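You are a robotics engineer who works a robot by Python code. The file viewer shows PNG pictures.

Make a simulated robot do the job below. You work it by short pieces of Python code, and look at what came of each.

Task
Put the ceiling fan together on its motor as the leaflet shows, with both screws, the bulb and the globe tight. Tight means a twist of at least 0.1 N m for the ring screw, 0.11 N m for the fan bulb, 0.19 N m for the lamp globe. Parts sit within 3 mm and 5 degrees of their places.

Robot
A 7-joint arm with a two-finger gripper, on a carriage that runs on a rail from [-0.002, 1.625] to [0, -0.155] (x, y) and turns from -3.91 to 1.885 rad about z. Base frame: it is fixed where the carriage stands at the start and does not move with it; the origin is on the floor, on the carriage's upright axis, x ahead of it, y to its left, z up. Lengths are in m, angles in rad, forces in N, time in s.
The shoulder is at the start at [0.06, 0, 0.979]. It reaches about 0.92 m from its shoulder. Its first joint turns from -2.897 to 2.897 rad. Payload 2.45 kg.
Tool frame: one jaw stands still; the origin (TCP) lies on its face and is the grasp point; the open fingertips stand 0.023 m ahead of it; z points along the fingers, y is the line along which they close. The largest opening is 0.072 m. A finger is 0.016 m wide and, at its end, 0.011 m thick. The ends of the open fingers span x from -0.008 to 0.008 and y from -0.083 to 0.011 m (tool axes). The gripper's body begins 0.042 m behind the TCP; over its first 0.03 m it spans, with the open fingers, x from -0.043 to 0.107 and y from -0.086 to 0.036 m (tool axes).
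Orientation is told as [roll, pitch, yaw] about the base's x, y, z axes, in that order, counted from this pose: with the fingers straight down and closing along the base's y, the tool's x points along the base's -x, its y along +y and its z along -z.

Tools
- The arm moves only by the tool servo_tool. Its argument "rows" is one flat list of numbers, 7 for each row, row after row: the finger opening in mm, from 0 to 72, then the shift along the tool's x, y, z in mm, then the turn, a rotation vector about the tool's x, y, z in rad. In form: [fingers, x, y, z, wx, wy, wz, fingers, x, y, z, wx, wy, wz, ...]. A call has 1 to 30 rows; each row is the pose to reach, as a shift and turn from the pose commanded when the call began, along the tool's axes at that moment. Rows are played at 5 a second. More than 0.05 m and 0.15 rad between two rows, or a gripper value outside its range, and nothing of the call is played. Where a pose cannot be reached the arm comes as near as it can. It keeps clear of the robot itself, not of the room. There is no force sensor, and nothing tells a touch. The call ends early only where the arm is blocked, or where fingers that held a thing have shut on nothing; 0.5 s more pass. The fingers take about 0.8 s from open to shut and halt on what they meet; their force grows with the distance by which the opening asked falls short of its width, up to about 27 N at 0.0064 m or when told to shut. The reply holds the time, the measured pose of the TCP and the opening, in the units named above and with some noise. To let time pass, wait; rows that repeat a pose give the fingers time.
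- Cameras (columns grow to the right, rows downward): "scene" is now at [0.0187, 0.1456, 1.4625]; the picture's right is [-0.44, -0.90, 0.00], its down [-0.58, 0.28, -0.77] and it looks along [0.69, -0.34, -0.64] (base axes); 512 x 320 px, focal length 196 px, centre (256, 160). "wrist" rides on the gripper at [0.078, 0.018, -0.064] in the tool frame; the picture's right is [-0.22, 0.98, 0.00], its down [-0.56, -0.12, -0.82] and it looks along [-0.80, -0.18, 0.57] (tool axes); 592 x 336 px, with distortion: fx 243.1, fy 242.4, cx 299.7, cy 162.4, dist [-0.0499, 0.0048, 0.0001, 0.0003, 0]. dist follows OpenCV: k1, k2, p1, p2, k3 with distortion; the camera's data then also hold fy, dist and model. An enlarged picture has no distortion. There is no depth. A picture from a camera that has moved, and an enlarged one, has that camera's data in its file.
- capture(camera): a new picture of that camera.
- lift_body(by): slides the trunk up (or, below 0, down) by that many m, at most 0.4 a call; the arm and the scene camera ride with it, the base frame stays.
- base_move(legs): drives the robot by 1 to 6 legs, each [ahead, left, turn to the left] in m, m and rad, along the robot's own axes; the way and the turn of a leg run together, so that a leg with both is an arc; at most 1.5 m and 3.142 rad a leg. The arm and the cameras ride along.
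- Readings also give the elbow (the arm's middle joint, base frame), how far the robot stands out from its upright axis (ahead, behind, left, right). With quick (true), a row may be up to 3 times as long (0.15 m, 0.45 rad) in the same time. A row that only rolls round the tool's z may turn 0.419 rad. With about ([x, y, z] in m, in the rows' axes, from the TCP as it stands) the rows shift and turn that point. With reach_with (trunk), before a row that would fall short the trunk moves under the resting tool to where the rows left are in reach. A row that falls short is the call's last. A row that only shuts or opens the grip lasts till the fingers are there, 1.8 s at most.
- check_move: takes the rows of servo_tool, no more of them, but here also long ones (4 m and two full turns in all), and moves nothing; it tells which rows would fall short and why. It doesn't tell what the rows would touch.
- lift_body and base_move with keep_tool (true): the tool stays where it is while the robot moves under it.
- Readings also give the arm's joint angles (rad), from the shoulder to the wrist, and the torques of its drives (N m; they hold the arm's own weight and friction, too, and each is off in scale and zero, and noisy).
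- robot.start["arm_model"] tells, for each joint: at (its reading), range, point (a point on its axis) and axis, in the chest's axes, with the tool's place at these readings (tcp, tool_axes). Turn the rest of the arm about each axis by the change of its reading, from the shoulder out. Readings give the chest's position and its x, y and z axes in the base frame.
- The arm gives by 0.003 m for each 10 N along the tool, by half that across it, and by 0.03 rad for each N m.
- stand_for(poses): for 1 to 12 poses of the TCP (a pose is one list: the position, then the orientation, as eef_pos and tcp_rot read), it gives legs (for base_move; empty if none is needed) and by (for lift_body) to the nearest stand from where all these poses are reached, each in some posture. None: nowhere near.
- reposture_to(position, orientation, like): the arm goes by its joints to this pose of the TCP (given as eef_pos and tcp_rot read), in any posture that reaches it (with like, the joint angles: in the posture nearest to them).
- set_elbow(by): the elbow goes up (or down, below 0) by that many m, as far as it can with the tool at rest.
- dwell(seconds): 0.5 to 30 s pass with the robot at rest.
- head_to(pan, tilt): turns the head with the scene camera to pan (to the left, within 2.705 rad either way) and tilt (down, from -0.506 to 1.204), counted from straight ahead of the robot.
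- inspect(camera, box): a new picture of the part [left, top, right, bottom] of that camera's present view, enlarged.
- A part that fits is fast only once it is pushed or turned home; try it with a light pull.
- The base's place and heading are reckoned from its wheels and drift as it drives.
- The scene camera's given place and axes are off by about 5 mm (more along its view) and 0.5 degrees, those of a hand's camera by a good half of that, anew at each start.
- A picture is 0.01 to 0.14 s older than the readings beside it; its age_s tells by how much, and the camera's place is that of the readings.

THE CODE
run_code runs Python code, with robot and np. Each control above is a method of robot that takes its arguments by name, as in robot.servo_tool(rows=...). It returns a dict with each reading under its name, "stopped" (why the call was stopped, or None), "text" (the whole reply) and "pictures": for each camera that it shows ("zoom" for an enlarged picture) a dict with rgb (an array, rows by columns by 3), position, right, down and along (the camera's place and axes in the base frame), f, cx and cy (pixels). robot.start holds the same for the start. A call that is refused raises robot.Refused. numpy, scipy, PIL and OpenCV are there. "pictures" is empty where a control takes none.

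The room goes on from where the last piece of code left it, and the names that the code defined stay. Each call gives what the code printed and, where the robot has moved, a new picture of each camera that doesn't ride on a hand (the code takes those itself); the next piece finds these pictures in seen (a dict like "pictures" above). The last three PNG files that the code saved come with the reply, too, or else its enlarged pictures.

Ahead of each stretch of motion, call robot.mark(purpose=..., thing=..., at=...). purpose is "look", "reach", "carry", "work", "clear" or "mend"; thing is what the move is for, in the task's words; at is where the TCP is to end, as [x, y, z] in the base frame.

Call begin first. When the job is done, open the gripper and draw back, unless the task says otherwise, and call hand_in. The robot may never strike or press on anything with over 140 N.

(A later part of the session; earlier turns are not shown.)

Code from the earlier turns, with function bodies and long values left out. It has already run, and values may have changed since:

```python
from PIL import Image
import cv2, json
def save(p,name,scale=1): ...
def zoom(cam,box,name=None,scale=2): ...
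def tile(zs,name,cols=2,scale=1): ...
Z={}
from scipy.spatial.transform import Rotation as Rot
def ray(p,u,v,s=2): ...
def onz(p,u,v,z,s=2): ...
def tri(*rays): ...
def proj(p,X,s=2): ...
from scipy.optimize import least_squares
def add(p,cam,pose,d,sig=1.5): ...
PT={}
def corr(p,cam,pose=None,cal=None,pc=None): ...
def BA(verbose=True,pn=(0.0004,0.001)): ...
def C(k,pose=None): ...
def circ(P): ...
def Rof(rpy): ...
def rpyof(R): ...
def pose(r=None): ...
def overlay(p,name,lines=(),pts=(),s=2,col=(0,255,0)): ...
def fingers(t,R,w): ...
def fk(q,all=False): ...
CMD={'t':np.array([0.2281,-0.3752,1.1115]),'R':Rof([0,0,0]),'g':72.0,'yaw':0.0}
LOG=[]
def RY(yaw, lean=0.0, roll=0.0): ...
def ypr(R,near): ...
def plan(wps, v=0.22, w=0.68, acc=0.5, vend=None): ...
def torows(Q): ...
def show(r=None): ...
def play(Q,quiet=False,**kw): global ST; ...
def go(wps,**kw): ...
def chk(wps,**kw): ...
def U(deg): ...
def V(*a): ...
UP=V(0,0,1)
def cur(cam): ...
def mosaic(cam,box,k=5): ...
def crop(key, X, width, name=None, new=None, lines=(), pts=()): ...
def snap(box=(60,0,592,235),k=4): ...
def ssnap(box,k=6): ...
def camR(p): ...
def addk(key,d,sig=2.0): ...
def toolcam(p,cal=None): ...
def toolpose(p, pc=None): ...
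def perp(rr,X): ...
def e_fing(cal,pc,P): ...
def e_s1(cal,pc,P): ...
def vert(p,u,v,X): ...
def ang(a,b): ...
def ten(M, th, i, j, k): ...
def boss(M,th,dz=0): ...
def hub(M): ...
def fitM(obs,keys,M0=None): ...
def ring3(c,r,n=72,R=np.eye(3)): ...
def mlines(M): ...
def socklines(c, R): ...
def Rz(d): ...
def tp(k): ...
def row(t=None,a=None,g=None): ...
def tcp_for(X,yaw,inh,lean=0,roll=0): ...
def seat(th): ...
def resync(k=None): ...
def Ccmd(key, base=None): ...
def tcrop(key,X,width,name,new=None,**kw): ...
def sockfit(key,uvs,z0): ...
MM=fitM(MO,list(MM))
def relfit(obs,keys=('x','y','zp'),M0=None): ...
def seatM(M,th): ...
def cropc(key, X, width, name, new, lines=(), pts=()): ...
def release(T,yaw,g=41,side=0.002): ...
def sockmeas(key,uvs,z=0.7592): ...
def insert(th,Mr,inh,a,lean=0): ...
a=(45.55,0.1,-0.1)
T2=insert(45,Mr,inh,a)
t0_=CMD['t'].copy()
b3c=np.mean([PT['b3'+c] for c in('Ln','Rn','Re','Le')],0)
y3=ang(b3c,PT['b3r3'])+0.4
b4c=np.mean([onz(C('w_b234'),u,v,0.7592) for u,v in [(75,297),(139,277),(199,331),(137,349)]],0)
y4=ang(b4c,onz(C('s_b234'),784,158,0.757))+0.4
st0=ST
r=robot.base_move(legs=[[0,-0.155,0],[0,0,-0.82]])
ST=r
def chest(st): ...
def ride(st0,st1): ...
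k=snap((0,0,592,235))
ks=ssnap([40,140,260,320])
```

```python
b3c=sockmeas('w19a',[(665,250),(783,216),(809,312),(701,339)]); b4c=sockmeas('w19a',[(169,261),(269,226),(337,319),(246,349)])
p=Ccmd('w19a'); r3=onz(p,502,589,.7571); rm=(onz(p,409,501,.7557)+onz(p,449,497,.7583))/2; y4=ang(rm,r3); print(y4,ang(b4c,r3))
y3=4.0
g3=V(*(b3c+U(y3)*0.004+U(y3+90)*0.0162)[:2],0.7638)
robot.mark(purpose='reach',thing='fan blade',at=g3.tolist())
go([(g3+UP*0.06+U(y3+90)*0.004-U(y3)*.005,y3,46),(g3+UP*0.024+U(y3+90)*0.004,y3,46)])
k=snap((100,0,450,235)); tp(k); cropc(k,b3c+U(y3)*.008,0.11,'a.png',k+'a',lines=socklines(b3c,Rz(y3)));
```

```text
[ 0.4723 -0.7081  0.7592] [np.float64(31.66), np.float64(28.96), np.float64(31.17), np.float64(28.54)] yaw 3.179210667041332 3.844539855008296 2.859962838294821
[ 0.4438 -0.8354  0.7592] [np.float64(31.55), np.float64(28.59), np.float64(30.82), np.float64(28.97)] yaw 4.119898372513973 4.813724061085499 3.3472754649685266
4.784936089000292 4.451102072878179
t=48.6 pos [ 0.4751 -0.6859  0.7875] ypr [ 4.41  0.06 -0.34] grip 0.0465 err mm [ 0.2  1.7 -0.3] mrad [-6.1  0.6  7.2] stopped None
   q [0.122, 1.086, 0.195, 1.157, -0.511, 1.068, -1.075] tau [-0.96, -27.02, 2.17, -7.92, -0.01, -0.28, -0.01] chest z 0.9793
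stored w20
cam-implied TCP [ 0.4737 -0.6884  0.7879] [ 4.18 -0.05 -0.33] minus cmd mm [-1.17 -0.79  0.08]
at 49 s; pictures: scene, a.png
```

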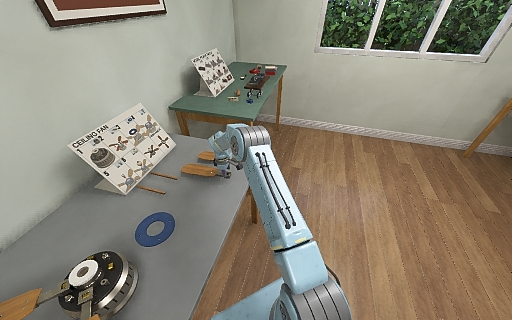

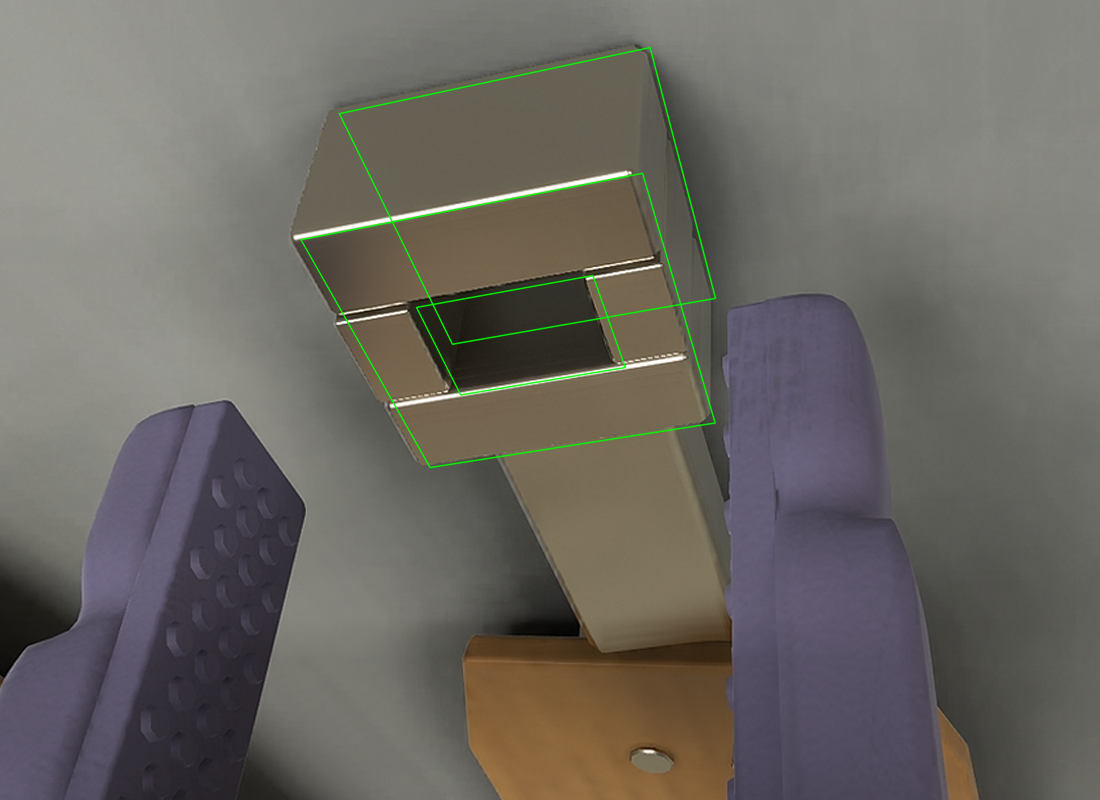

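```python
b3c=sockmeas('w20a',[(289,237),(633,170),(707,422),(421,466)]); y3=3.7
g3=V(*(b3c+U(y3)*0.004+U(y3+90)*0.0162)[:2],0.7638)
robot.mark(purpose='reach',thing='fan blade',at=g3.tolist())
play(list(plan([(g3+UP*.008+U(y3+90)*.002,y3,None),(g3,y3,None)],v=0.07))+[row(g3,y3,0),row(g3,y3,0)])
assert 0.029<ST['grip_width']<0.033
k=snap((130,30,420,230)); tp(k); tcrop(k,(-.005,-.016,.005),0.1,'a.png',k+'a')
ya=-45+MM['yaw']; a=(ya,-0.1,0); inh=V(.004,-.0163,.0046)
T3=tcp_for(seat(-45),ya,inh); print(T3)
W=[(g3+UP*0.03,y3,None),(V(0.51,-0.59,0.86),y3-9,None),(V(0.61,-0.35,0.925),y3-32,None),(T3+V(-.006,-.018,0.062),(ya+1,-.1,0),None),(T3+UP*0.03,a,None)]
Q=plan(W,v=0.18,acc=1.0,vend=0.7); print(len(Q),robot.check_move(rows=torows(Q))['text'])
robot.mark(purpose='carry',thing='fan blade',at=T3.tolist())
play(Q)
k=snap((0,0,592,235)); t,R=tp(k)
cropc(k,seat(-45)-U(-45)*0.008+UP*0.005,0.135,'b.png',k+'a',lines=mlines(MM));
```

```text
[ 0.4719 -0.7089  0.7592] [np.float64(31.19), np.float64(29.16), np.float64(31.08), np.float64(29.07)] yaw 3.967453119113742 4.064566559690749 3.847787445141848
t=50.7 pos [ 0.4755 -0.694   0.7642] ypr [ 3.9  -0.06 -0.34] grip 0.0316 err mm [ 0.6 -1.5  0.4] mrad [-5.9 -1.4  3.4] stopped None
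   q [0.124, 1.134, 0.192, 1.122, -0.508, 1.052, -1.07] tau [-0.73, -28.27, 2.45, -8.11, -0.01, -0.22, -0.06] chest z 0.9793
stored w21
cam-implied TCP [ 0.4743 -0.6949  0.7647] [ 3.63 -0.01 -0.32] minus cmd mm [-0.55 -2.39  0.91]
[ 0.6936 -0.1537  0.8634]
23 every row is in reach
t=55.8 pos [ 0.6912 -0.1535  0.8924] ypr [-44.58  -0.52  -0.11] grip 0.0316 err mm [-2.4  0.2 -1. ] mrad [-6.5 -3.8  1.4] stopped None
   q [-0.894, 0.925, -0.01, 1.141, -0.349, 1.26, 0.494] tau [-0.59, -26.76, -0.26, -8.57, -0.14, -0.22, -0.04] chest z 0.9793
stored w22
cam-implied TCP [ 0.6912 -0.1532  0.8932] [-44.61  -0.52  -0.19] minus cmd mm [-2.36  0.51 -0.26]
at 56 s; pictures: scene, a.png, b.png
```

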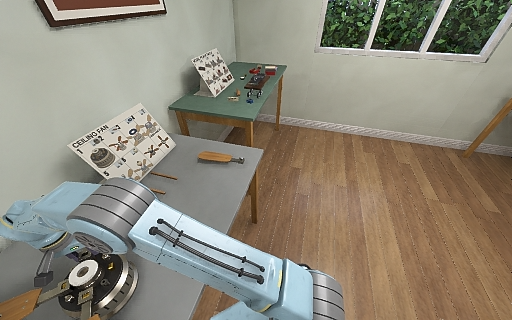

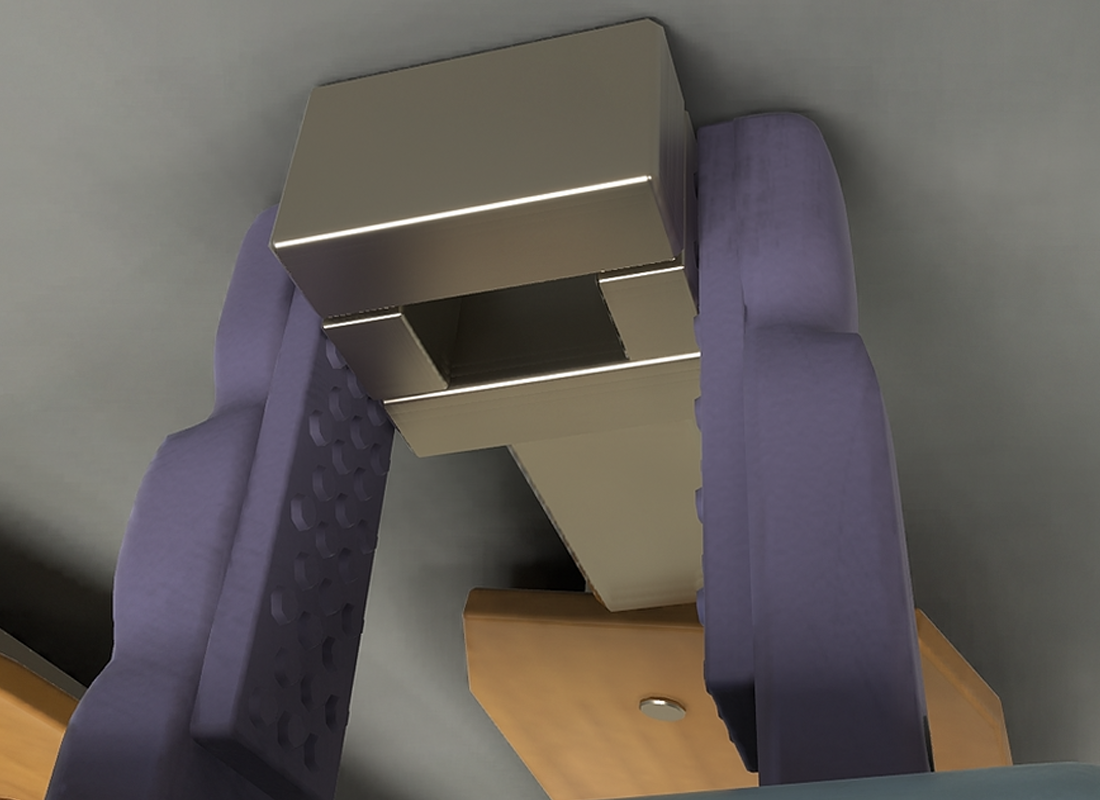

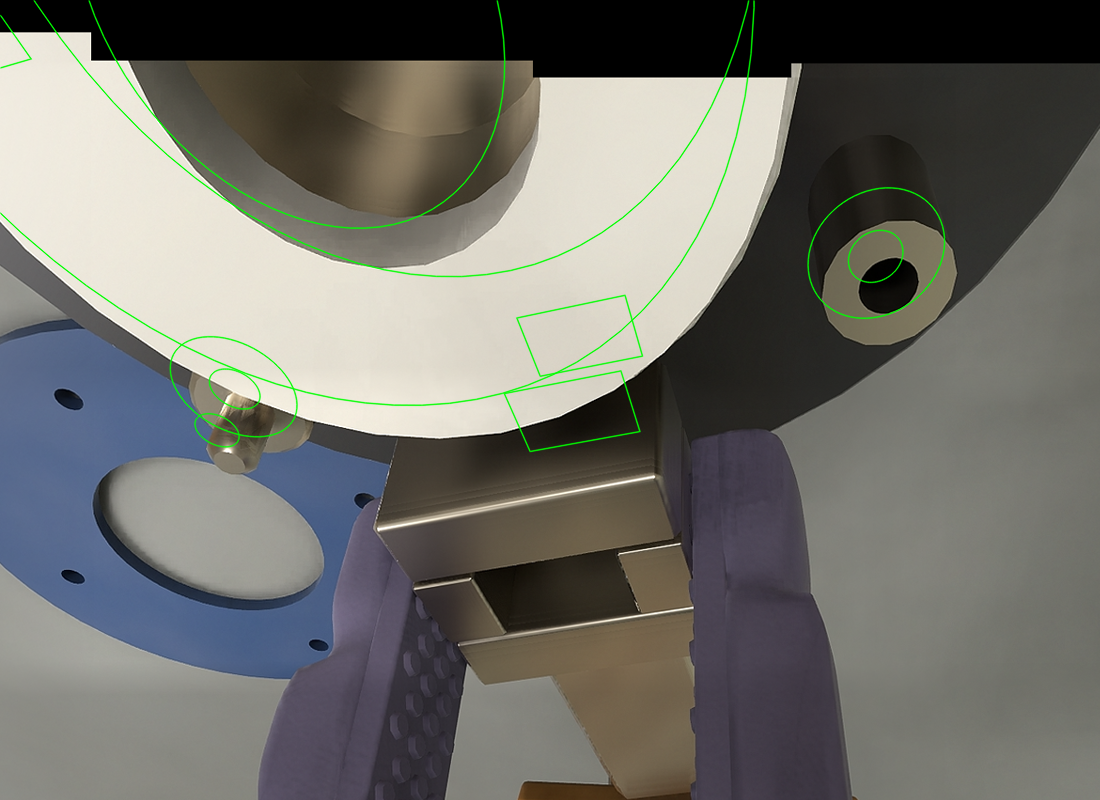

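```python
Mr=relfit([('w22a',boss,(0,),889,285),('w22a',boss,(-90,.0098),229,464)])
inh=sockfit('w22a',dict(Re=(374,530),Le=(659,473),Rn=(485,685)),0.0048); print(inh)
a=(-45.2,0.2,0)
T3=tcp_for(seatM(Mr,-45),-45.2,inh,-0.1,-0.2); print(T3)
go([(T3+UP*0.0215,a,None)],v=0.04)
k=snap((0,0,450,200)); t,R=tp(k)
cropc(k,seatM(Mr,-45)-U(-45)*0.008+UP*0.005,0.135,'b.png',k+'a',lines=mlines(Mr));
```

```text
rel {'x': 0.64262, 'y': -0.12468, 'zp': 0.84125} res [-0.1 -0.5  0.1  0.5]
[[  3.55 -16.11   4.8 ]
 [  4.48 -16.04   4.8 ]
 [  4.02 -15.39   4.8 ]]
[ 0.004  -0.0158  0.0048]
[ 0.6959 -0.155   0.8655]
t=56.5 pos [ 0.6927 -0.1556  0.8849] ypr [-45.15  -0.34  -0.23] grip 0.0316 err mm [-3.2 -0.6 -2.1] mrad [-9.6 -3.9  0.9] stopped None
   q [-0.89, 0.941, -0.01, 1.127, -0.346, 1.262, 0.497] tau [-0.46, -28.03, 0.3, -9.23, -0.02, -0.16, -0.02] chest z 0.9793
stored w23
cam-implied TCP [ 0.693  -0.1558  0.8856] [-45.18  -0.31  -0.17] minus cmd mm [-2.9  -0.72 -1.42]
at 57 s; pictures: scene, b.png
```

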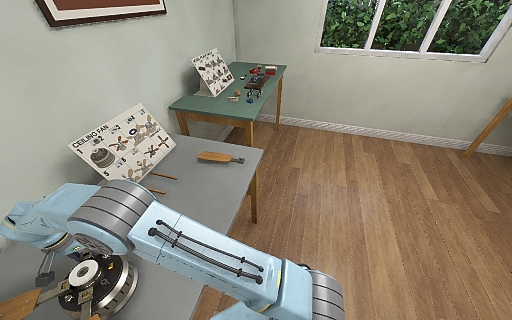

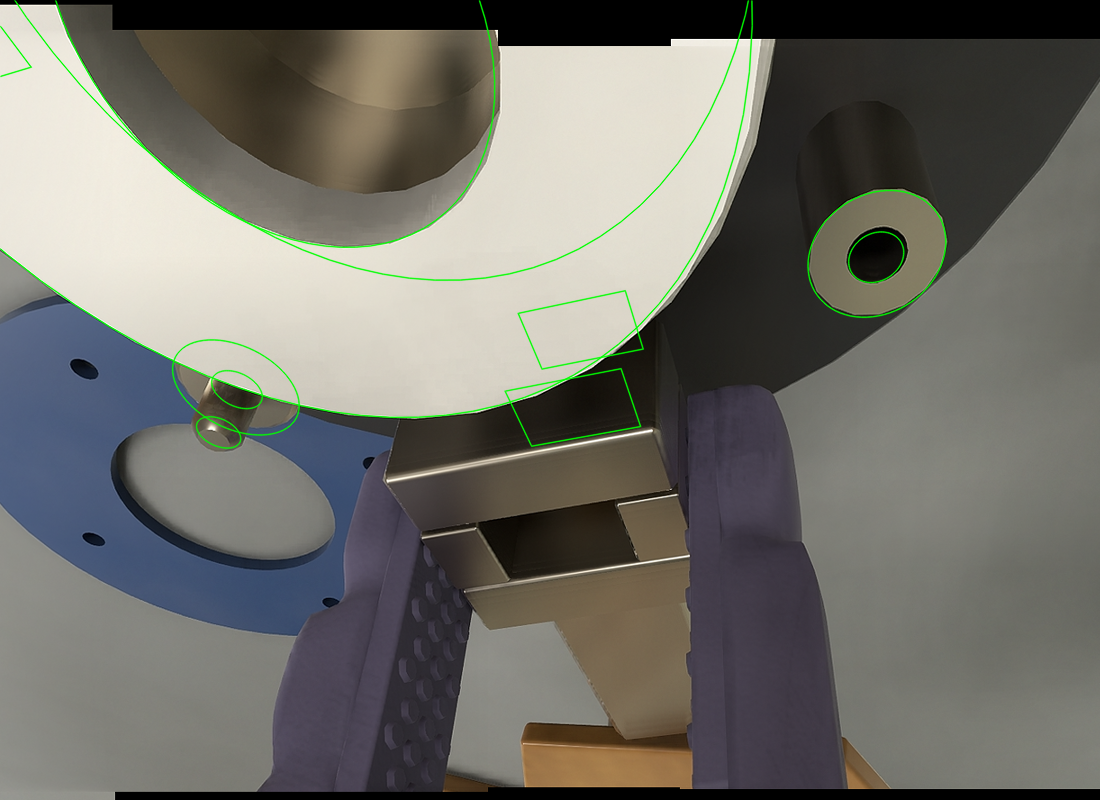

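```python
Mr=relfit([('w23a',boss,(0,),877,255),('w23a',boss,(-90,.0098),217,441)])
robot.mark(purpose='work',thing='fan blade',at=T3.tolist())
play([row(T3+UP*z/1000,a) for z in (18.5,14,9,4,0,-2.5,-3.5)])
k=snap((0,0,450,200)); tp(k)
tile([tcrop(k_,(0.0,-.008,.005),0.04,None,k_+'t')[::2,::2] for k_ in('w13',k)],'a.png')
def recmd(i0):
    # rigid offset between my record of the commanded pose and the readings since LOG[i0]
    L=LOG[i0:]
    def f(x):
        Rr=Rot.from_rotvec(x[3:]); return np.concatenate([np.r_[(Rr.apply(c['t'])+x[:3]-pose(r)[0])/.001,(Rr*Rot.from_matrix(c['R']@pose(r)[1].T)).as_rotvec()/.004] for r,c in L])
    s=least_squares(f,np.zeros(6),loss='soft_l1'); print(s.x*1000, f(s.x).reshape(-1,6).round(1)); return s.x
iB=[i for i,(r,c) in enumerate(LOG) if r['time']>47][0]
xx=recmd(iB)
```

```text
rel {'x': 0.64276, 'y': -0.12457, 'zp': 0.84083} res [ 0.2  0.6 -0.2 -0.6]
t=58.0 pos [ 0.6914 -0.1553  0.8644] ypr [-45.21  -0.11  -0.23] grip 0.0316 err mm [-4.5 -0.3  2.4] mrad [-6.7 -1.  -0.1] stopped None
   q [-0.888, 0.969, -0.009, 1.14, -0.332, 1.216, 0.515] tau [0.14, -22.36, -1.4, -6.98, -0.41, -0.37, -0.07] chest z 0.9795
stored w24
cam-implied TCP [ 0.6925 -0.1563  0.8652] [-45.31  -0.08  -0.26] minus cmd mm [-3.4  -1.2   3.19]
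[-0.6441 -7.1209 -4.2759 -4.9705 -2.9875  4.1002] [[-0.4 -3.   0.8  0.3 -0.9 -0.8]
 [-0.8  0.2  0.2  0.2 -0.4  0.2]
 [-0.3 -0.  -0.4  0.4  0.2  0.7]
 [ 0.5  0.7  0.7  1.1  0.2  0.8]
 [ 1.9  0.3 -3.8  0.4 -0.5  1.1]]
at 58 s; pictures: scene, a.png
```

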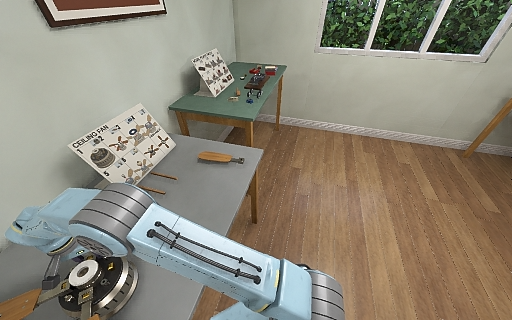

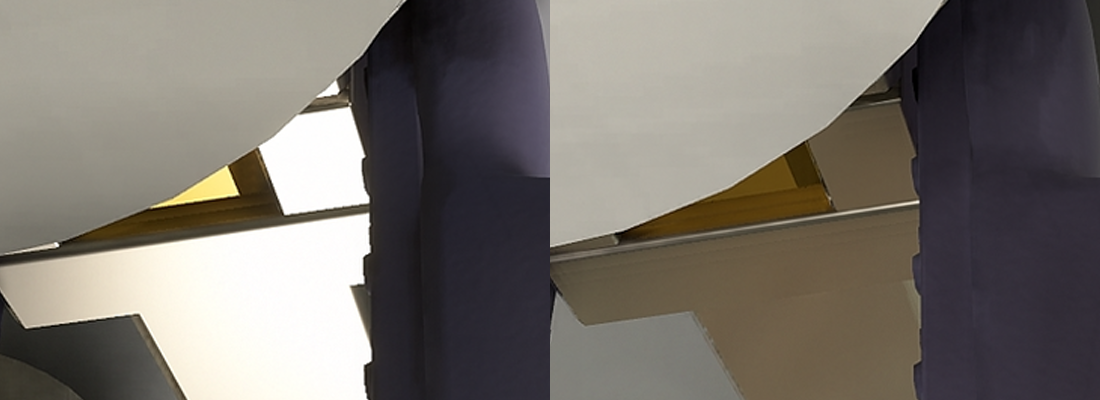

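```python
def applycmd(x):
    Rr=Rot.from_rotvec(x[3:]); CMD['t']=Rr.apply(CMD['t'])+x[:3]; CMD['R']=Rr.as_matrix()@CMD['R']; CMD['yaw']=ypr(CMD['R'],CMD['yaw'])[0]
applycmd(xx); show(); iB=len(LOG)
y4=4.7; b4c=V(0.4430,-0.8362,0.7592)
def g4for(L):
    tip=V(*(b4c+U(y4)*0.0055+U(y4+90)*0.0162)[:2],0.7410+0.008*np.sin(np.radians(-L)))
    return tip-RY(y4,L)[:,2]*0.023
for L in(-8,-10,-12,-15):
    g4=g4for(L); sh=np.array(ST['chest position'])+np.array(ST['chest axes'][0])*.06
    W=[(CMD['t']+UP*.06,-45,43),(g4+V(0.02,.08,0.11),(y4-8,L*.9),46),(g4+UP*0.05+U(y4+90)*0.004,(y4,L),46),(g4,(y4,L),46)]
    print(L,np.linalg.norm(g4-RY(y4,L)[:,2]*0.1816-sh)); chk(W)
```

```text
t=58.0 pos [ 0.6914 -0.1553  0.8644] ypr [-45.21  -0.11  -0.23] grip 0.0316 err mm [-1.9 -0.3  3.8] mrad [-1.7  1.9 -4.2] stopped None
   q [-0.888, 0.969, -0.009, 1.14, -0.332, 1.216, 0.515] tau [0.14, -22.36, -1.4, -6.98, -0.41, -0.37, -0.07] chest z 0.9795
-8 0.73193899675963
22 rows: every row is in reach
-10 0.7288731939533661
22 rows: every row is in reach
-12 0.725894981352465
22 rows: every row is in reach
-15 0.721601634899517
22 rows: every row is in reach
at 58 s; pictures: scene
```

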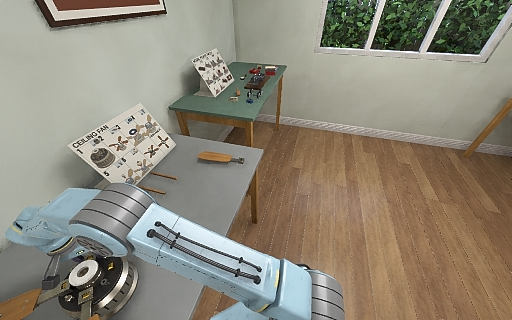

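```python
L4=-12; g4=g4for(L4)
Tn=CMD['t']+UP*0.003; a=ypr(CMD['R'],CMD['yaw'])
robot.mark(purpose='clear',thing='fan blade',at=(Tn+UP*0.06).tolist())
play([row(Tn,a,0)]+release(Tn,-45))
t0_=CMD['t'].copy()
robot.mark(purpose='reach',thing='fan blade',at=g4.tolist())
W=[(t0_+UP*0.03,a,42),(t0_+V(-.003,-.015,0.06),-44,44),(g4+V(0.03,.10,0.10),(y4-8,L4*.85),46),(g4+UP*0.048+U(y4+90)*0.005,(y4,L4),46),(g4+UP*0.024+U(y4+90)*0.004,(y4,L4),46)]
go(W,vend=0.8)
k=snap((100,0,450,235)); tp(k); cropc(k,b4c+U(y4)*.008,0.11,'a.png',k+'a',lines=socklines(b4c,Rz(y4)))
zoom('scene',[20,200,212,320],'b.png');
```

```text
t=59.1 pos [ 0.696  -0.1541  0.8646] ypr [-45.21   0.    -0.34] grip 0.0404 err mm [ 1.3 -0.5  1. ] mrad [-1.7  4.8 -4.2] stopped None
   q [-0.89, 0.976, -0.009, 1.122, -0.335, 1.23, 0.511] tau [-0.65, -26.83, 0.36, -8.47, -0.09, -0.03, -0.07] chest z 0.9793
t=64.0 pos [ 0.4412 -0.8162  0.7874] ypr [  4.76 -11.92   0.17] grip 0.0446 err mm [-0.9 -0.2 -1.8] mrad [2.8 1.7 1.6] stopped None
   q [0.295, 1.347, 0.288, 0.571, -0.485, 1.358, -1.491] tau [-0.59, -30.3, 2.84, -8.39, 0.13, -0.41, -0.02] chest z 0.9794
stored w25
cam-implied TCP [ 0.4403 -0.8178  0.787 ] [  4.64 -11.79   0.16] minus cmd mm [-1.75 -1.8  -2.15]
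at 64 s; pictures: scene, a.png, b.png
```

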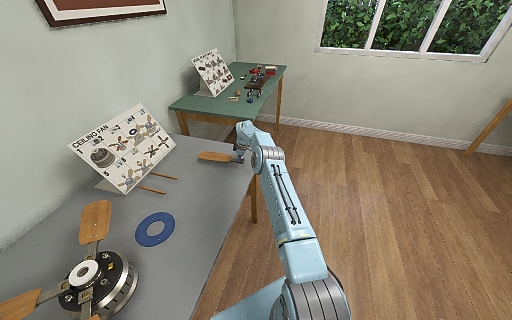

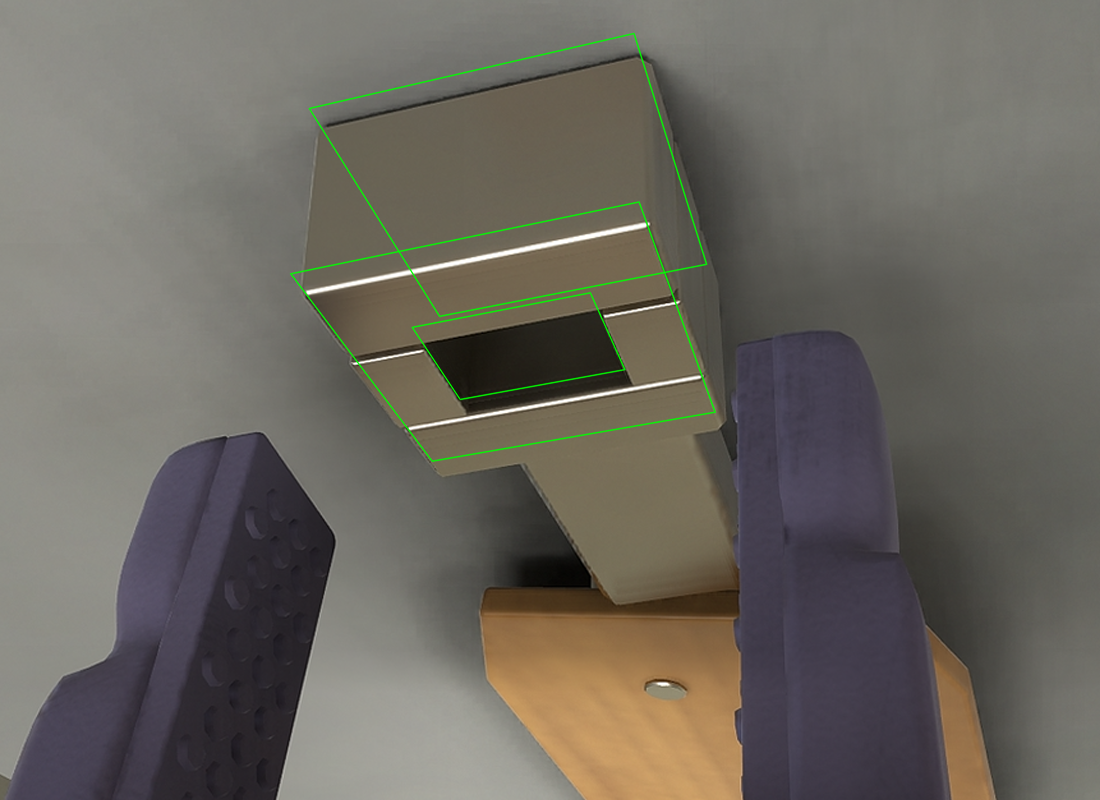

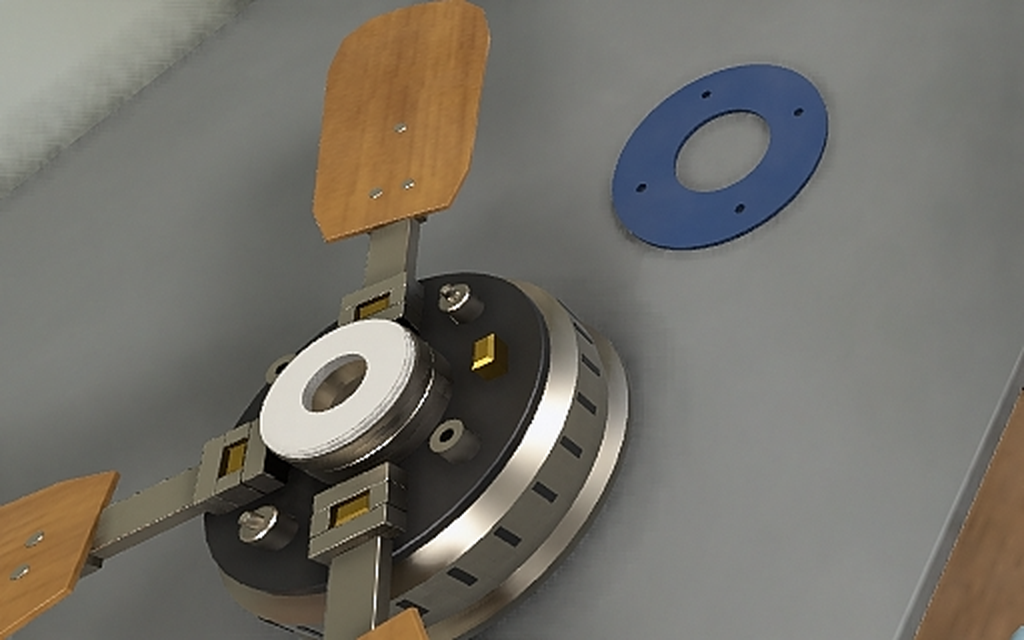

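```python
uv4=[(301,291),(651,222),(721,429),(441,477)]
for z in(0.7592,0.7602,0.7612): sockmeas('w25a',uv4,z)
b4c=sockmeas('w25a',uv4,0.7604); y4=4.6
g4=g4for(L4)+UP*0.0010; a4=(y4,L4)
robot.mark(purpose='reach',thing='fan blade',at=g4.tolist())
play(list(plan([(g4+UP*.008+U(y4+90)*.002,a4,None),(g4,a4,None)],v=0.06))+[row(g4,a4,0),row(g4,a4,0)])
assert 0.029<ST['grip_width']<0.033
k=snap((130,30,420,230)); tp(k); tcrop(k,(-.005,-.016,.005),0.1,'a.png',k+'a'); kg=k
ya=-135+MM['yaw']; a=(ya,L4,0); inh=RY(y4,L4).T@(b4c-g4); print(inh)
T4=tcp_for(seat(-135),ya,inh,L4); print(T4)
W=[(g4+UP*0.025,a4,None),(V(0.46,-0.74,0.83),(y4-16,L4),None),(V(0.55,-0.40,0.915),(-95,L4),None),(T4+V(-.012,-.018,0.058),(ya+2,L4,0),None),(T4+UP*0.027,a,None)]
Q=plan(W,v=0.18,acc=1.0,vend=0.7); print(len(Q),robot.check_move(rows=torows(Q))['text'])
robot.mark(purpose='carry',thing='fan blade',at=T4.tolist())
play(Q)
k=snap((0,0,592,235)); t,R=tp(k)
cropc(k,seat(-135)-U(-135)*0.008+UP*0.005,0.135,'b.png',k+'a',lines=mlines(MM));
```

```text
[ 0.4456 -0.836   0.7592] [np.float64(31.6), np.float64(29.64), np.float64(31.31), np.float64(29.91)] yaw 4.301548979431146 4.5159826054523915 3.9452452519324477
[ 0.4444 -0.8357  0.7602] [np.float64(31.2), np.float64(29.26), np.float64(30.91), np.float64(29.52)] yaw 4.301548979431118 4.51598260545248 3.945245251932306
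[ 0.4432 -0.8354  0.7612] [np.float64(30.79), np.float64(28.88), np.float64(30.5), np.float64(29.14)] yaw 4.301548979431061 4.51598260545258 3.945245251932168
[ 0.4442 -0.8356  0.7604] [np.float64(31.12), np.float64(29.18), np.float64(30.83), np.float64(29.45)] yaw 4.301548979431061 4.515982605452672 3.945245251932192
t=66.1 pos [ 0.4433 -0.8196  0.7655] ypr [  4.76 -11.92   0.17] grip 0.0315 err mm [-0.3 -0.2 -0.7] mrad [2.8 1.7 3.3] stopped None
   q [0.284, 1.408, 0.284, 0.503, -0.485, 1.365, -1.501] tau [-0.66, -31.26, 2.45, -8.84, 0.16, -0.25, -0.06] chest z 0.9793
stored w26
cam-implied TCP [ 0.4433 -0.8201  0.7649] [  4.61 -11.79   0.12] minus cmd mm [-0.27 -0.68 -1.25]
[ 0.0019 -0.0162  0.0055]
[ 0.6124 -0.1749  0.8646]
26 every row is in reach
t=71.8 pos [ 0.612  -0.1748  0.8907] ypr [-134.87  -11.75    0.  ] grip 0.0315 err mm [-0.4  0.1 -0.9] mrad [ 3.2 -3.1 -3.8] stopped None
   q [-1.223, 0.873, -0.576, 1.419, -0.049, 1.307, 1.799] tau [-0.26, -24.24, -4.74, -7.54, -0.21, 0.27, -0.13] chest z 0.9791
stored w27
cam-implied TCP [ 0.6115 -0.1765  0.8922] [-134.99  -11.7     0.03] minus cmd mm [-0.9  -1.6   0.61]
at 72 s; pictures: scene, a.png, b.png
```

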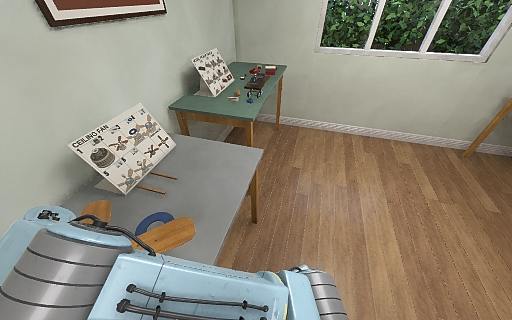

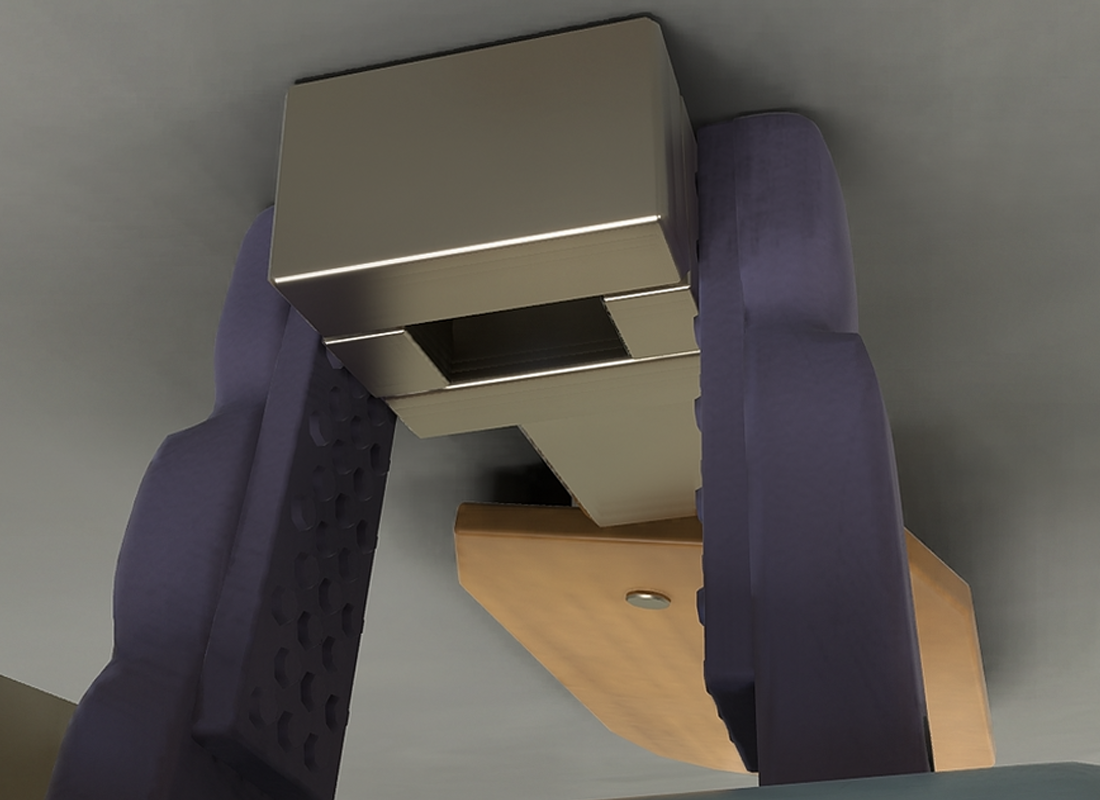

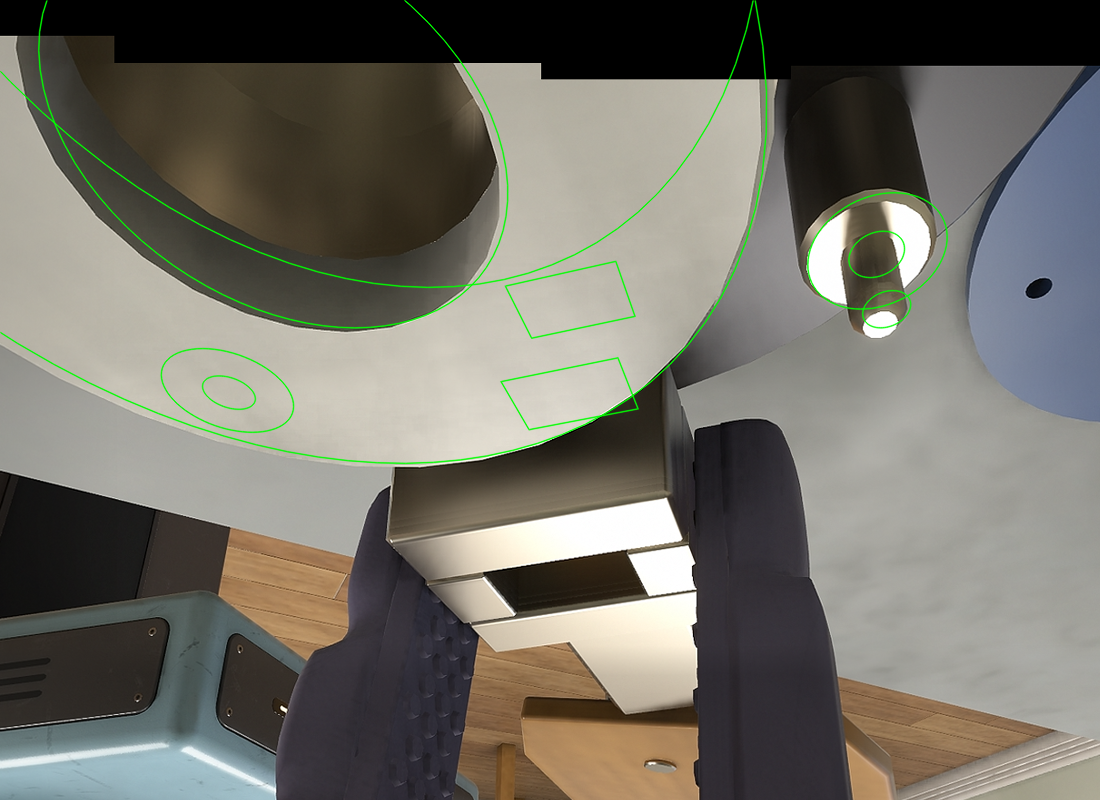

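```python
Mq=relfit([('w17a',boss,(0,),229,390),('w17a',boss,(90,.0098),878,305),('w17a',boss,(90,0),868,251)])
print([np.linalg.norm(onz(Ccmd('w17a'),*uv,hub(Mq)[2])-hub(Mq)) for uv in[(343,234),(497,97),(408,411),(745,135)]])
def relfit2(key,obs,circs,keys=('x','y','zp')):
    M=dict(MM); c=Ccmd(key)
    def f(x):
        M.update(zip(keys,x))
        return np.concatenate([proj(c,fn(M,*a))[0]-(u,v) for fn,a,u,v in obs]+[[(np.linalg.norm(onz(c,u,v,hub(M)[2])-hub(M))-r)/0.0001 for r,u,v in circs]])
    s=least_squares(f,[M[k] for k in keys],x_scale=.001); e=f(s.x); print({k:round(float(M[k]),5) for k in keys},e.round(1)); return M
Mr=relfit2('w27a',[(boss,(-90,.0098),880,324),(boss,(-90,0),868,251)],[(.014,347,331),(.014,498,235),(.014,497,162),(.014,18,62),(.014,96,214)])
p=Ccmd('w27a'); zt=(CMD['t']+RY(-134.9,-11.72)@inh)[2]
for dz in(-.0005,0,.0005):
    cs=[onz(p,*uv,zt+dz) for uv in[(386,540),(669,493),(495,652)]]; print(dz,(cs[1]+cs[2])/2,np.linalg.norm(cs[0]-cs[1]),np.linalg.norm(cs[0]-cs[2]),ang(cs[0],cs[1])-90,RY(-134.9,-11.72).T@((cs[1]+cs[2])/2-CMD['t']))
print(seatM(Mr,-135))
```

```text
rel {'x': 0.64018, 'y': -0.12449, 'zp': 0.83931} res [-0.1 -0.   0.7 -1.6 -0.6  1.7]
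[np.float64(0.014388762225736346), np.float64(0.014355196477317056), np.float64(0.031827208953294404), np.float64(0.03260750136160257)]
{'x': 0.6397, 'y': -0.12307, 'zp': 0.8394} [ 1.3 -1.2  1.2  4.3  0.8  3.2  1.2  0.9  1.1]
-0.0005 [ 0.6012 -0.1628  0.8853] 0.03175656574504131 0.029617936603926445 -135.17005610502096 [ 0.0019 -0.0164  0.006 ]
0 [ 0.602  -0.1625  0.8858] 0.031464597207713704 0.029345630533479803 -135.17005610502096 [ 0.0026 -0.0161  0.0053]
0.0005 [ 0.6028 -0.1621  0.8863] 0.03117262867038602 0.02907332446303336 -135.1700561050211 [ 0.0033 -0.0158  0.0047]
[ 0.601  -0.1622  0.8589]
at 72 s; pictures: none, as the robot has not moved
```

```python
Mr=relfit2('w27a',[(boss,(-90,.0098),880,324),(boss,(-90,0),868,252)],[(.0143,347,331),(.0143,498,235),(.0143,497,162),(.0142,18,62),(.0142,96,214)])
inh=V(0.0024,-0.0162,0.0054)
T4=tcp_for(seatM(Mr,-135),-134.7,inh,-11.9); a=(-134.4,-12.2,0); print(T4-CMD['t'])
robot.mark(purpose='work',thing='fan blade',at=T4.tolist())
play([row(T4+UP*z/1000,a) for z in (24,21,18,14,9,4,0,-2.5,-3.2)])
k=snap((0,0,450,200)); tp(k)
cropc(k,seat(-135)+UP*0.005,0.135,'b.png',k+'a');
```

```text
{'x': 0.63956, 'y': -0.12305, 'zp': 0.83913} [-0.1 -2.4 -0.1  2.3 -0.6  1.  -1.4 -0.5  0.2]
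[-0.0009  0.0004 -0.0272]
t=73.6 pos [ 0.611  -0.1763  0.8642] ypr [-134.3   -12.15   -0.17] grip 0.0315 err mm [-0.5 -1.8  3. ] mrad [2.7 1.4 1.1] stopped None
   q [-1.22, 0.911, -0.562, 1.433, -0.019, 1.253, 1.808] tau [-1.88, -22.16, -2.32, -6.21, 0.42, -0.27, -0.05] chest z 0.9792
stored w28
cam-implied TCP [ 0.6112 -0.1749  0.8661] [-134.32  -12.12   -0.24] minus cmd mm [-0.33 -0.39  4.94]
at 74 s; pictures: scene, b.png
```

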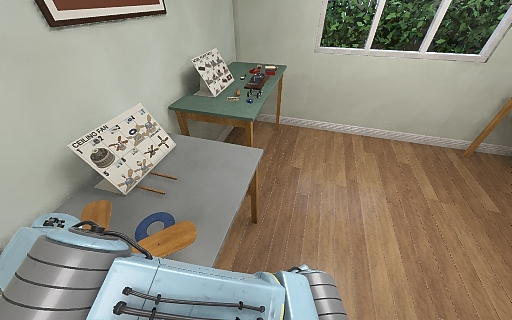

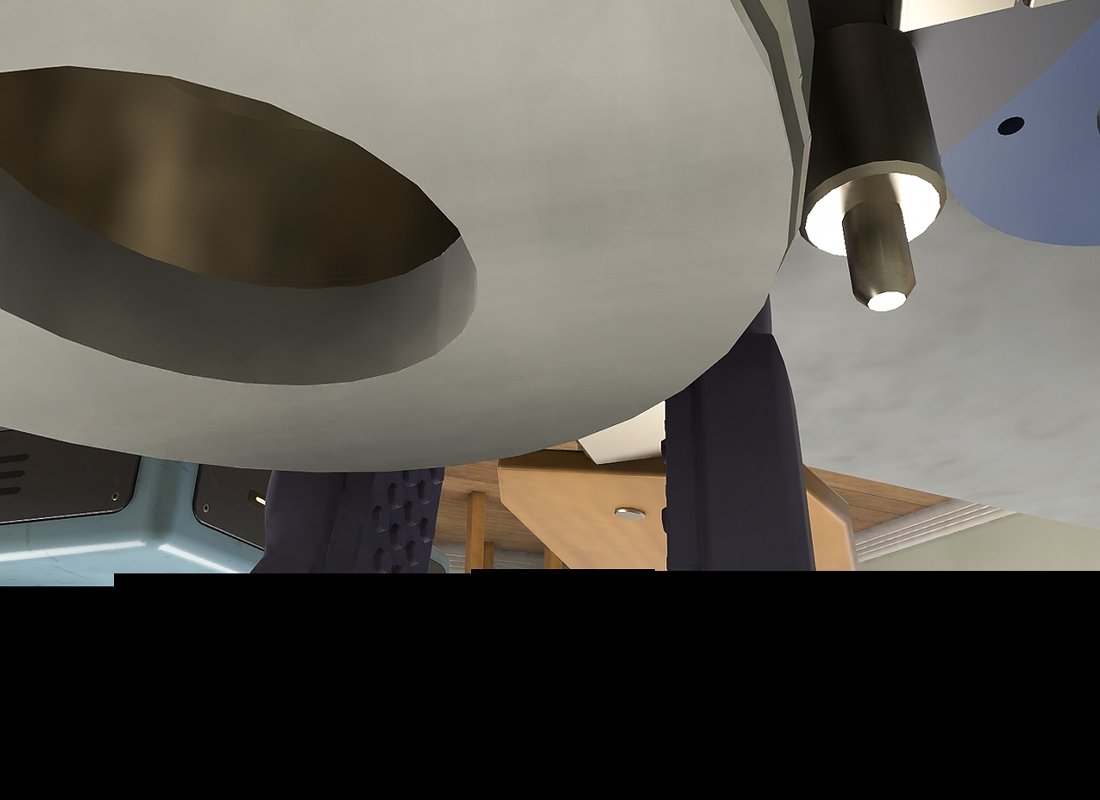

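```python
Mr2=relfit2('w28a',[(boss,(-90,.0098),886,301),(boss,(-90,0),873,212)],[(.0143,303,385),(.0143,475,305),(.0143,460,233),(.0143,69,66),(.0143,270,103)])
print('socket minus seat mm',(CMD['t']+RY(-134.3,-12.13,-.2)@inh-seatM(Mr2,-135))*1000)
def rect(key,X,half,n=400,cam=None,ax=(V(1,0,0),V(0,1,0))):
    # top view of the plane through X: picture right = ax[0], up = ax[1]
    g=(np.arange(n)+.5)/n*2*half-half; a_,b_=np.meshgrid(g,-g)
    P=np.array(X)+a_.reshape(-1,1)*ax[0]+b_.reshape(-1,1)*ax[1]
    uv=(proj(cam or C(key),P,1)-0.5).astype(np.float32).reshape(n,n,2)
    return cv2.remap(Z[key]['rgb'],uv[...,0],uv[...,1],cv2.INTER_CUBIC)
ims=[rect(k,PT[h],0.006,240) for k in('w1','w5','w22','w27') for h in('rhN','rhL','rhF','rhR')]
tile(ims,'a.png',4)
print([PT[h] for h in('rhN','rhL','rhF','rhR')],np.linalg.norm(PT['rhN']-PT['rhF']),np.linalg.norm(PT['rhL']-PT['rhR']))
Image.fromarray(rect('w0',V(0.4315,-0.32,0.757),0.15,900,ax=(U(88),U(178)*np.cos(.17)+UP*np.sin(.17)))[250:650]).save('b.png')
```

```text
{'x': 0.63966, 'y': -0.12272, 'zp': 0.83611} [ 0.  -1.2 -1.7  5.3 -0.5 -0.5 -0.5 -2.7 -1.1]
socket minus seat mm [-0.2022 -0.4004 -0.1374]
[array([ 0.5917, -0.3137,  0.7447]), array([ 0.6721, -0.3063,  0.7447]), array([ 0.6794, -0.3866,  0.7447]), array([ 0.5992, -0.3939,  0.7447])] 0.11403178383433708 0.11396180498958407
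at 74 s; pictures: a.png, b.png
```

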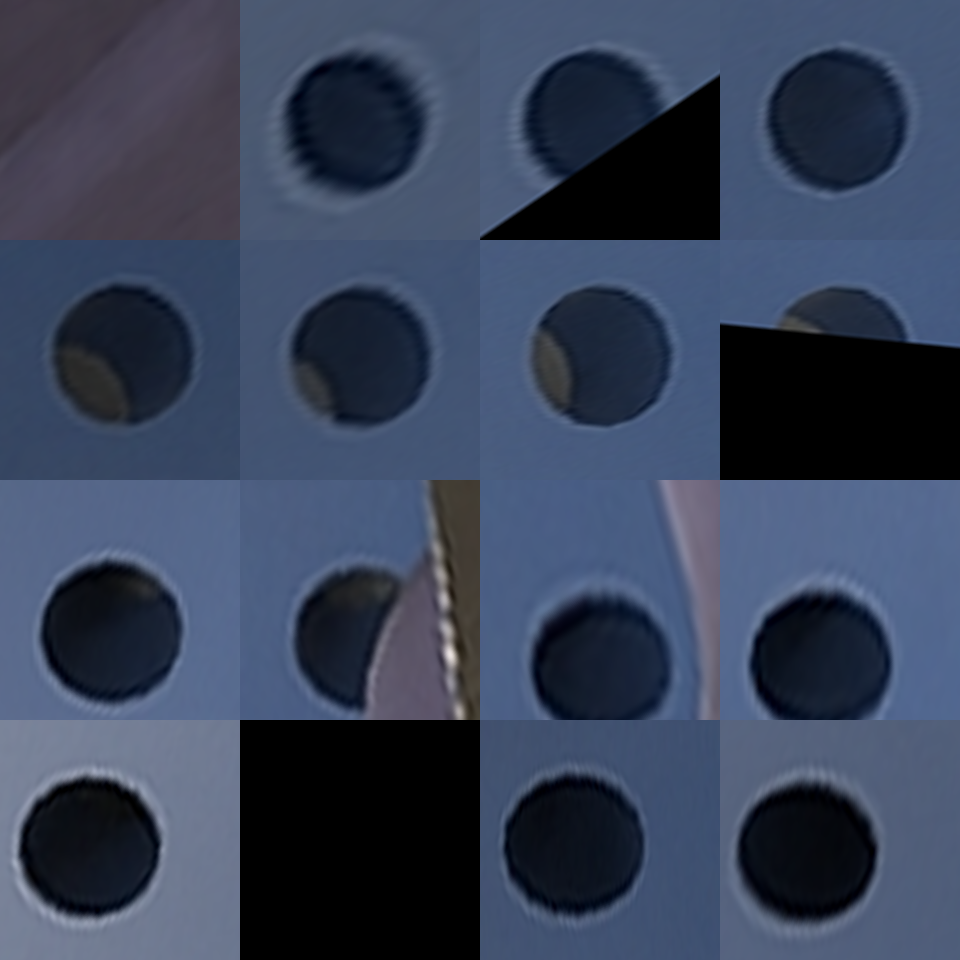

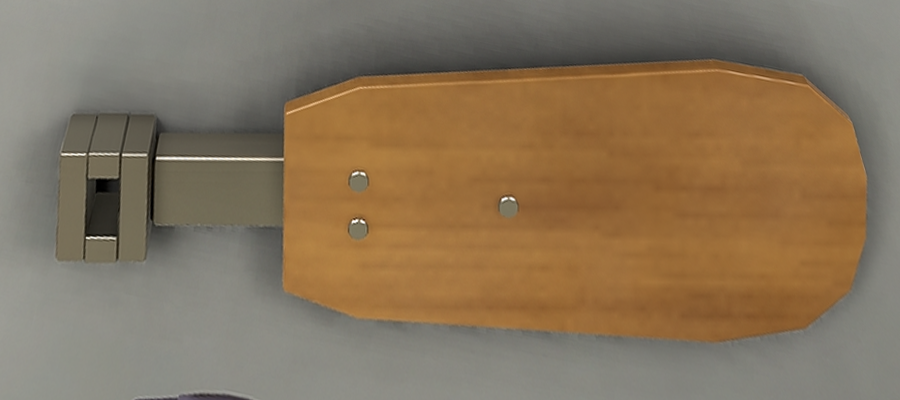

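```python
Tn=CMD['t']+UP*0.0027; a=ypr(CMD['R'],CMD['yaw'])
robot.mark(purpose='clear',thing='fan blade',at=(Tn+UP*0.06).tolist())
play([row(Tn,a,0)]+release(Tn,-135))
t0_=CMD['t'].copy()
rc=np.mean([PT[h] for h in('rhN','rhL','rhF','rhR')],0); ra=np.mean([ang(rc,PT[h])%90 for h in('rhN','rhL','rhF','rhR')]); print(rc,ra)
phi=ra-135; yr=phi-90
gr=V(*(rc+U(phi)*0.0757)[:2],0.7642)
robot.mark(purpose='reach',thing='ring',at=gr.tolist())
W=[(t0_+UP*0.03,a,42),(t0_+V(.002,-.02,0.06),(-137,-10),46),(gr+V(-0.002,.025,0.13),(yr+2,-1),52),(gr+UP*0.06+U(phi)*0.004,yr,52),(gr+UP*0.016+U(phi)*0.004,yr,52)]
Q=plan(W,vend=0.7); print(len(Q),robot.check_move(rows=torows(Q))['text'])
play(Q)
k=snap((0,0,592,235)); tp(k); cropc(k,rc,0.2,'a.png',k+'a',lines=[ring3(rc,.075),ring3(rc,.0345)]+[ring3(rc+U(ra+90*i)*.057,.0035) for i in range(4)])
save(cur('wrist'),'b.png',2)
```

```text
t=74.8 pos [ 0.6134 -0.1757  0.8639] ypr [-134.3   -12.15   -0.17] grip 0.0404 err mm [ 0.5  0.2 -0. ] mrad [2.7 1.4 1.1] stopped None
   q [-1.218, 0.915, -0.562, 1.424, -0.023, 1.26, 1.806] tau [-0.42, -24.38, -4.71, -6.43, 0.05, -0.01, -0.08] chest z 0.9791
[ 0.6356 -0.3501  0.7447] 50.25315510299961
13 every row is in reach
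t=77.7 pos [ 0.6439 -0.4303  0.7801] ypr [-175.1    -0.11    0.11] grip 0.0507 err mm [ 1.  -0.8 -0.1] mrad [-2.2  1.8 -6.1] stopped None
   q [-0.74, 1.148, -0.602, 1.203, 0.353, 1.154, 1.974] tau [-0.28, -27.21, -5.02, -6.47, 0.12, 0.06, -0.11] chest z 0.9791
stored w29
cam-implied TCP [ 0.6442 -0.4305  0.7804] [-175.18    0.      0.12] minus cmd mm [ 1.3  -1.01  0.16]
at 78 s; pictures: scene, a.png, b.png
```

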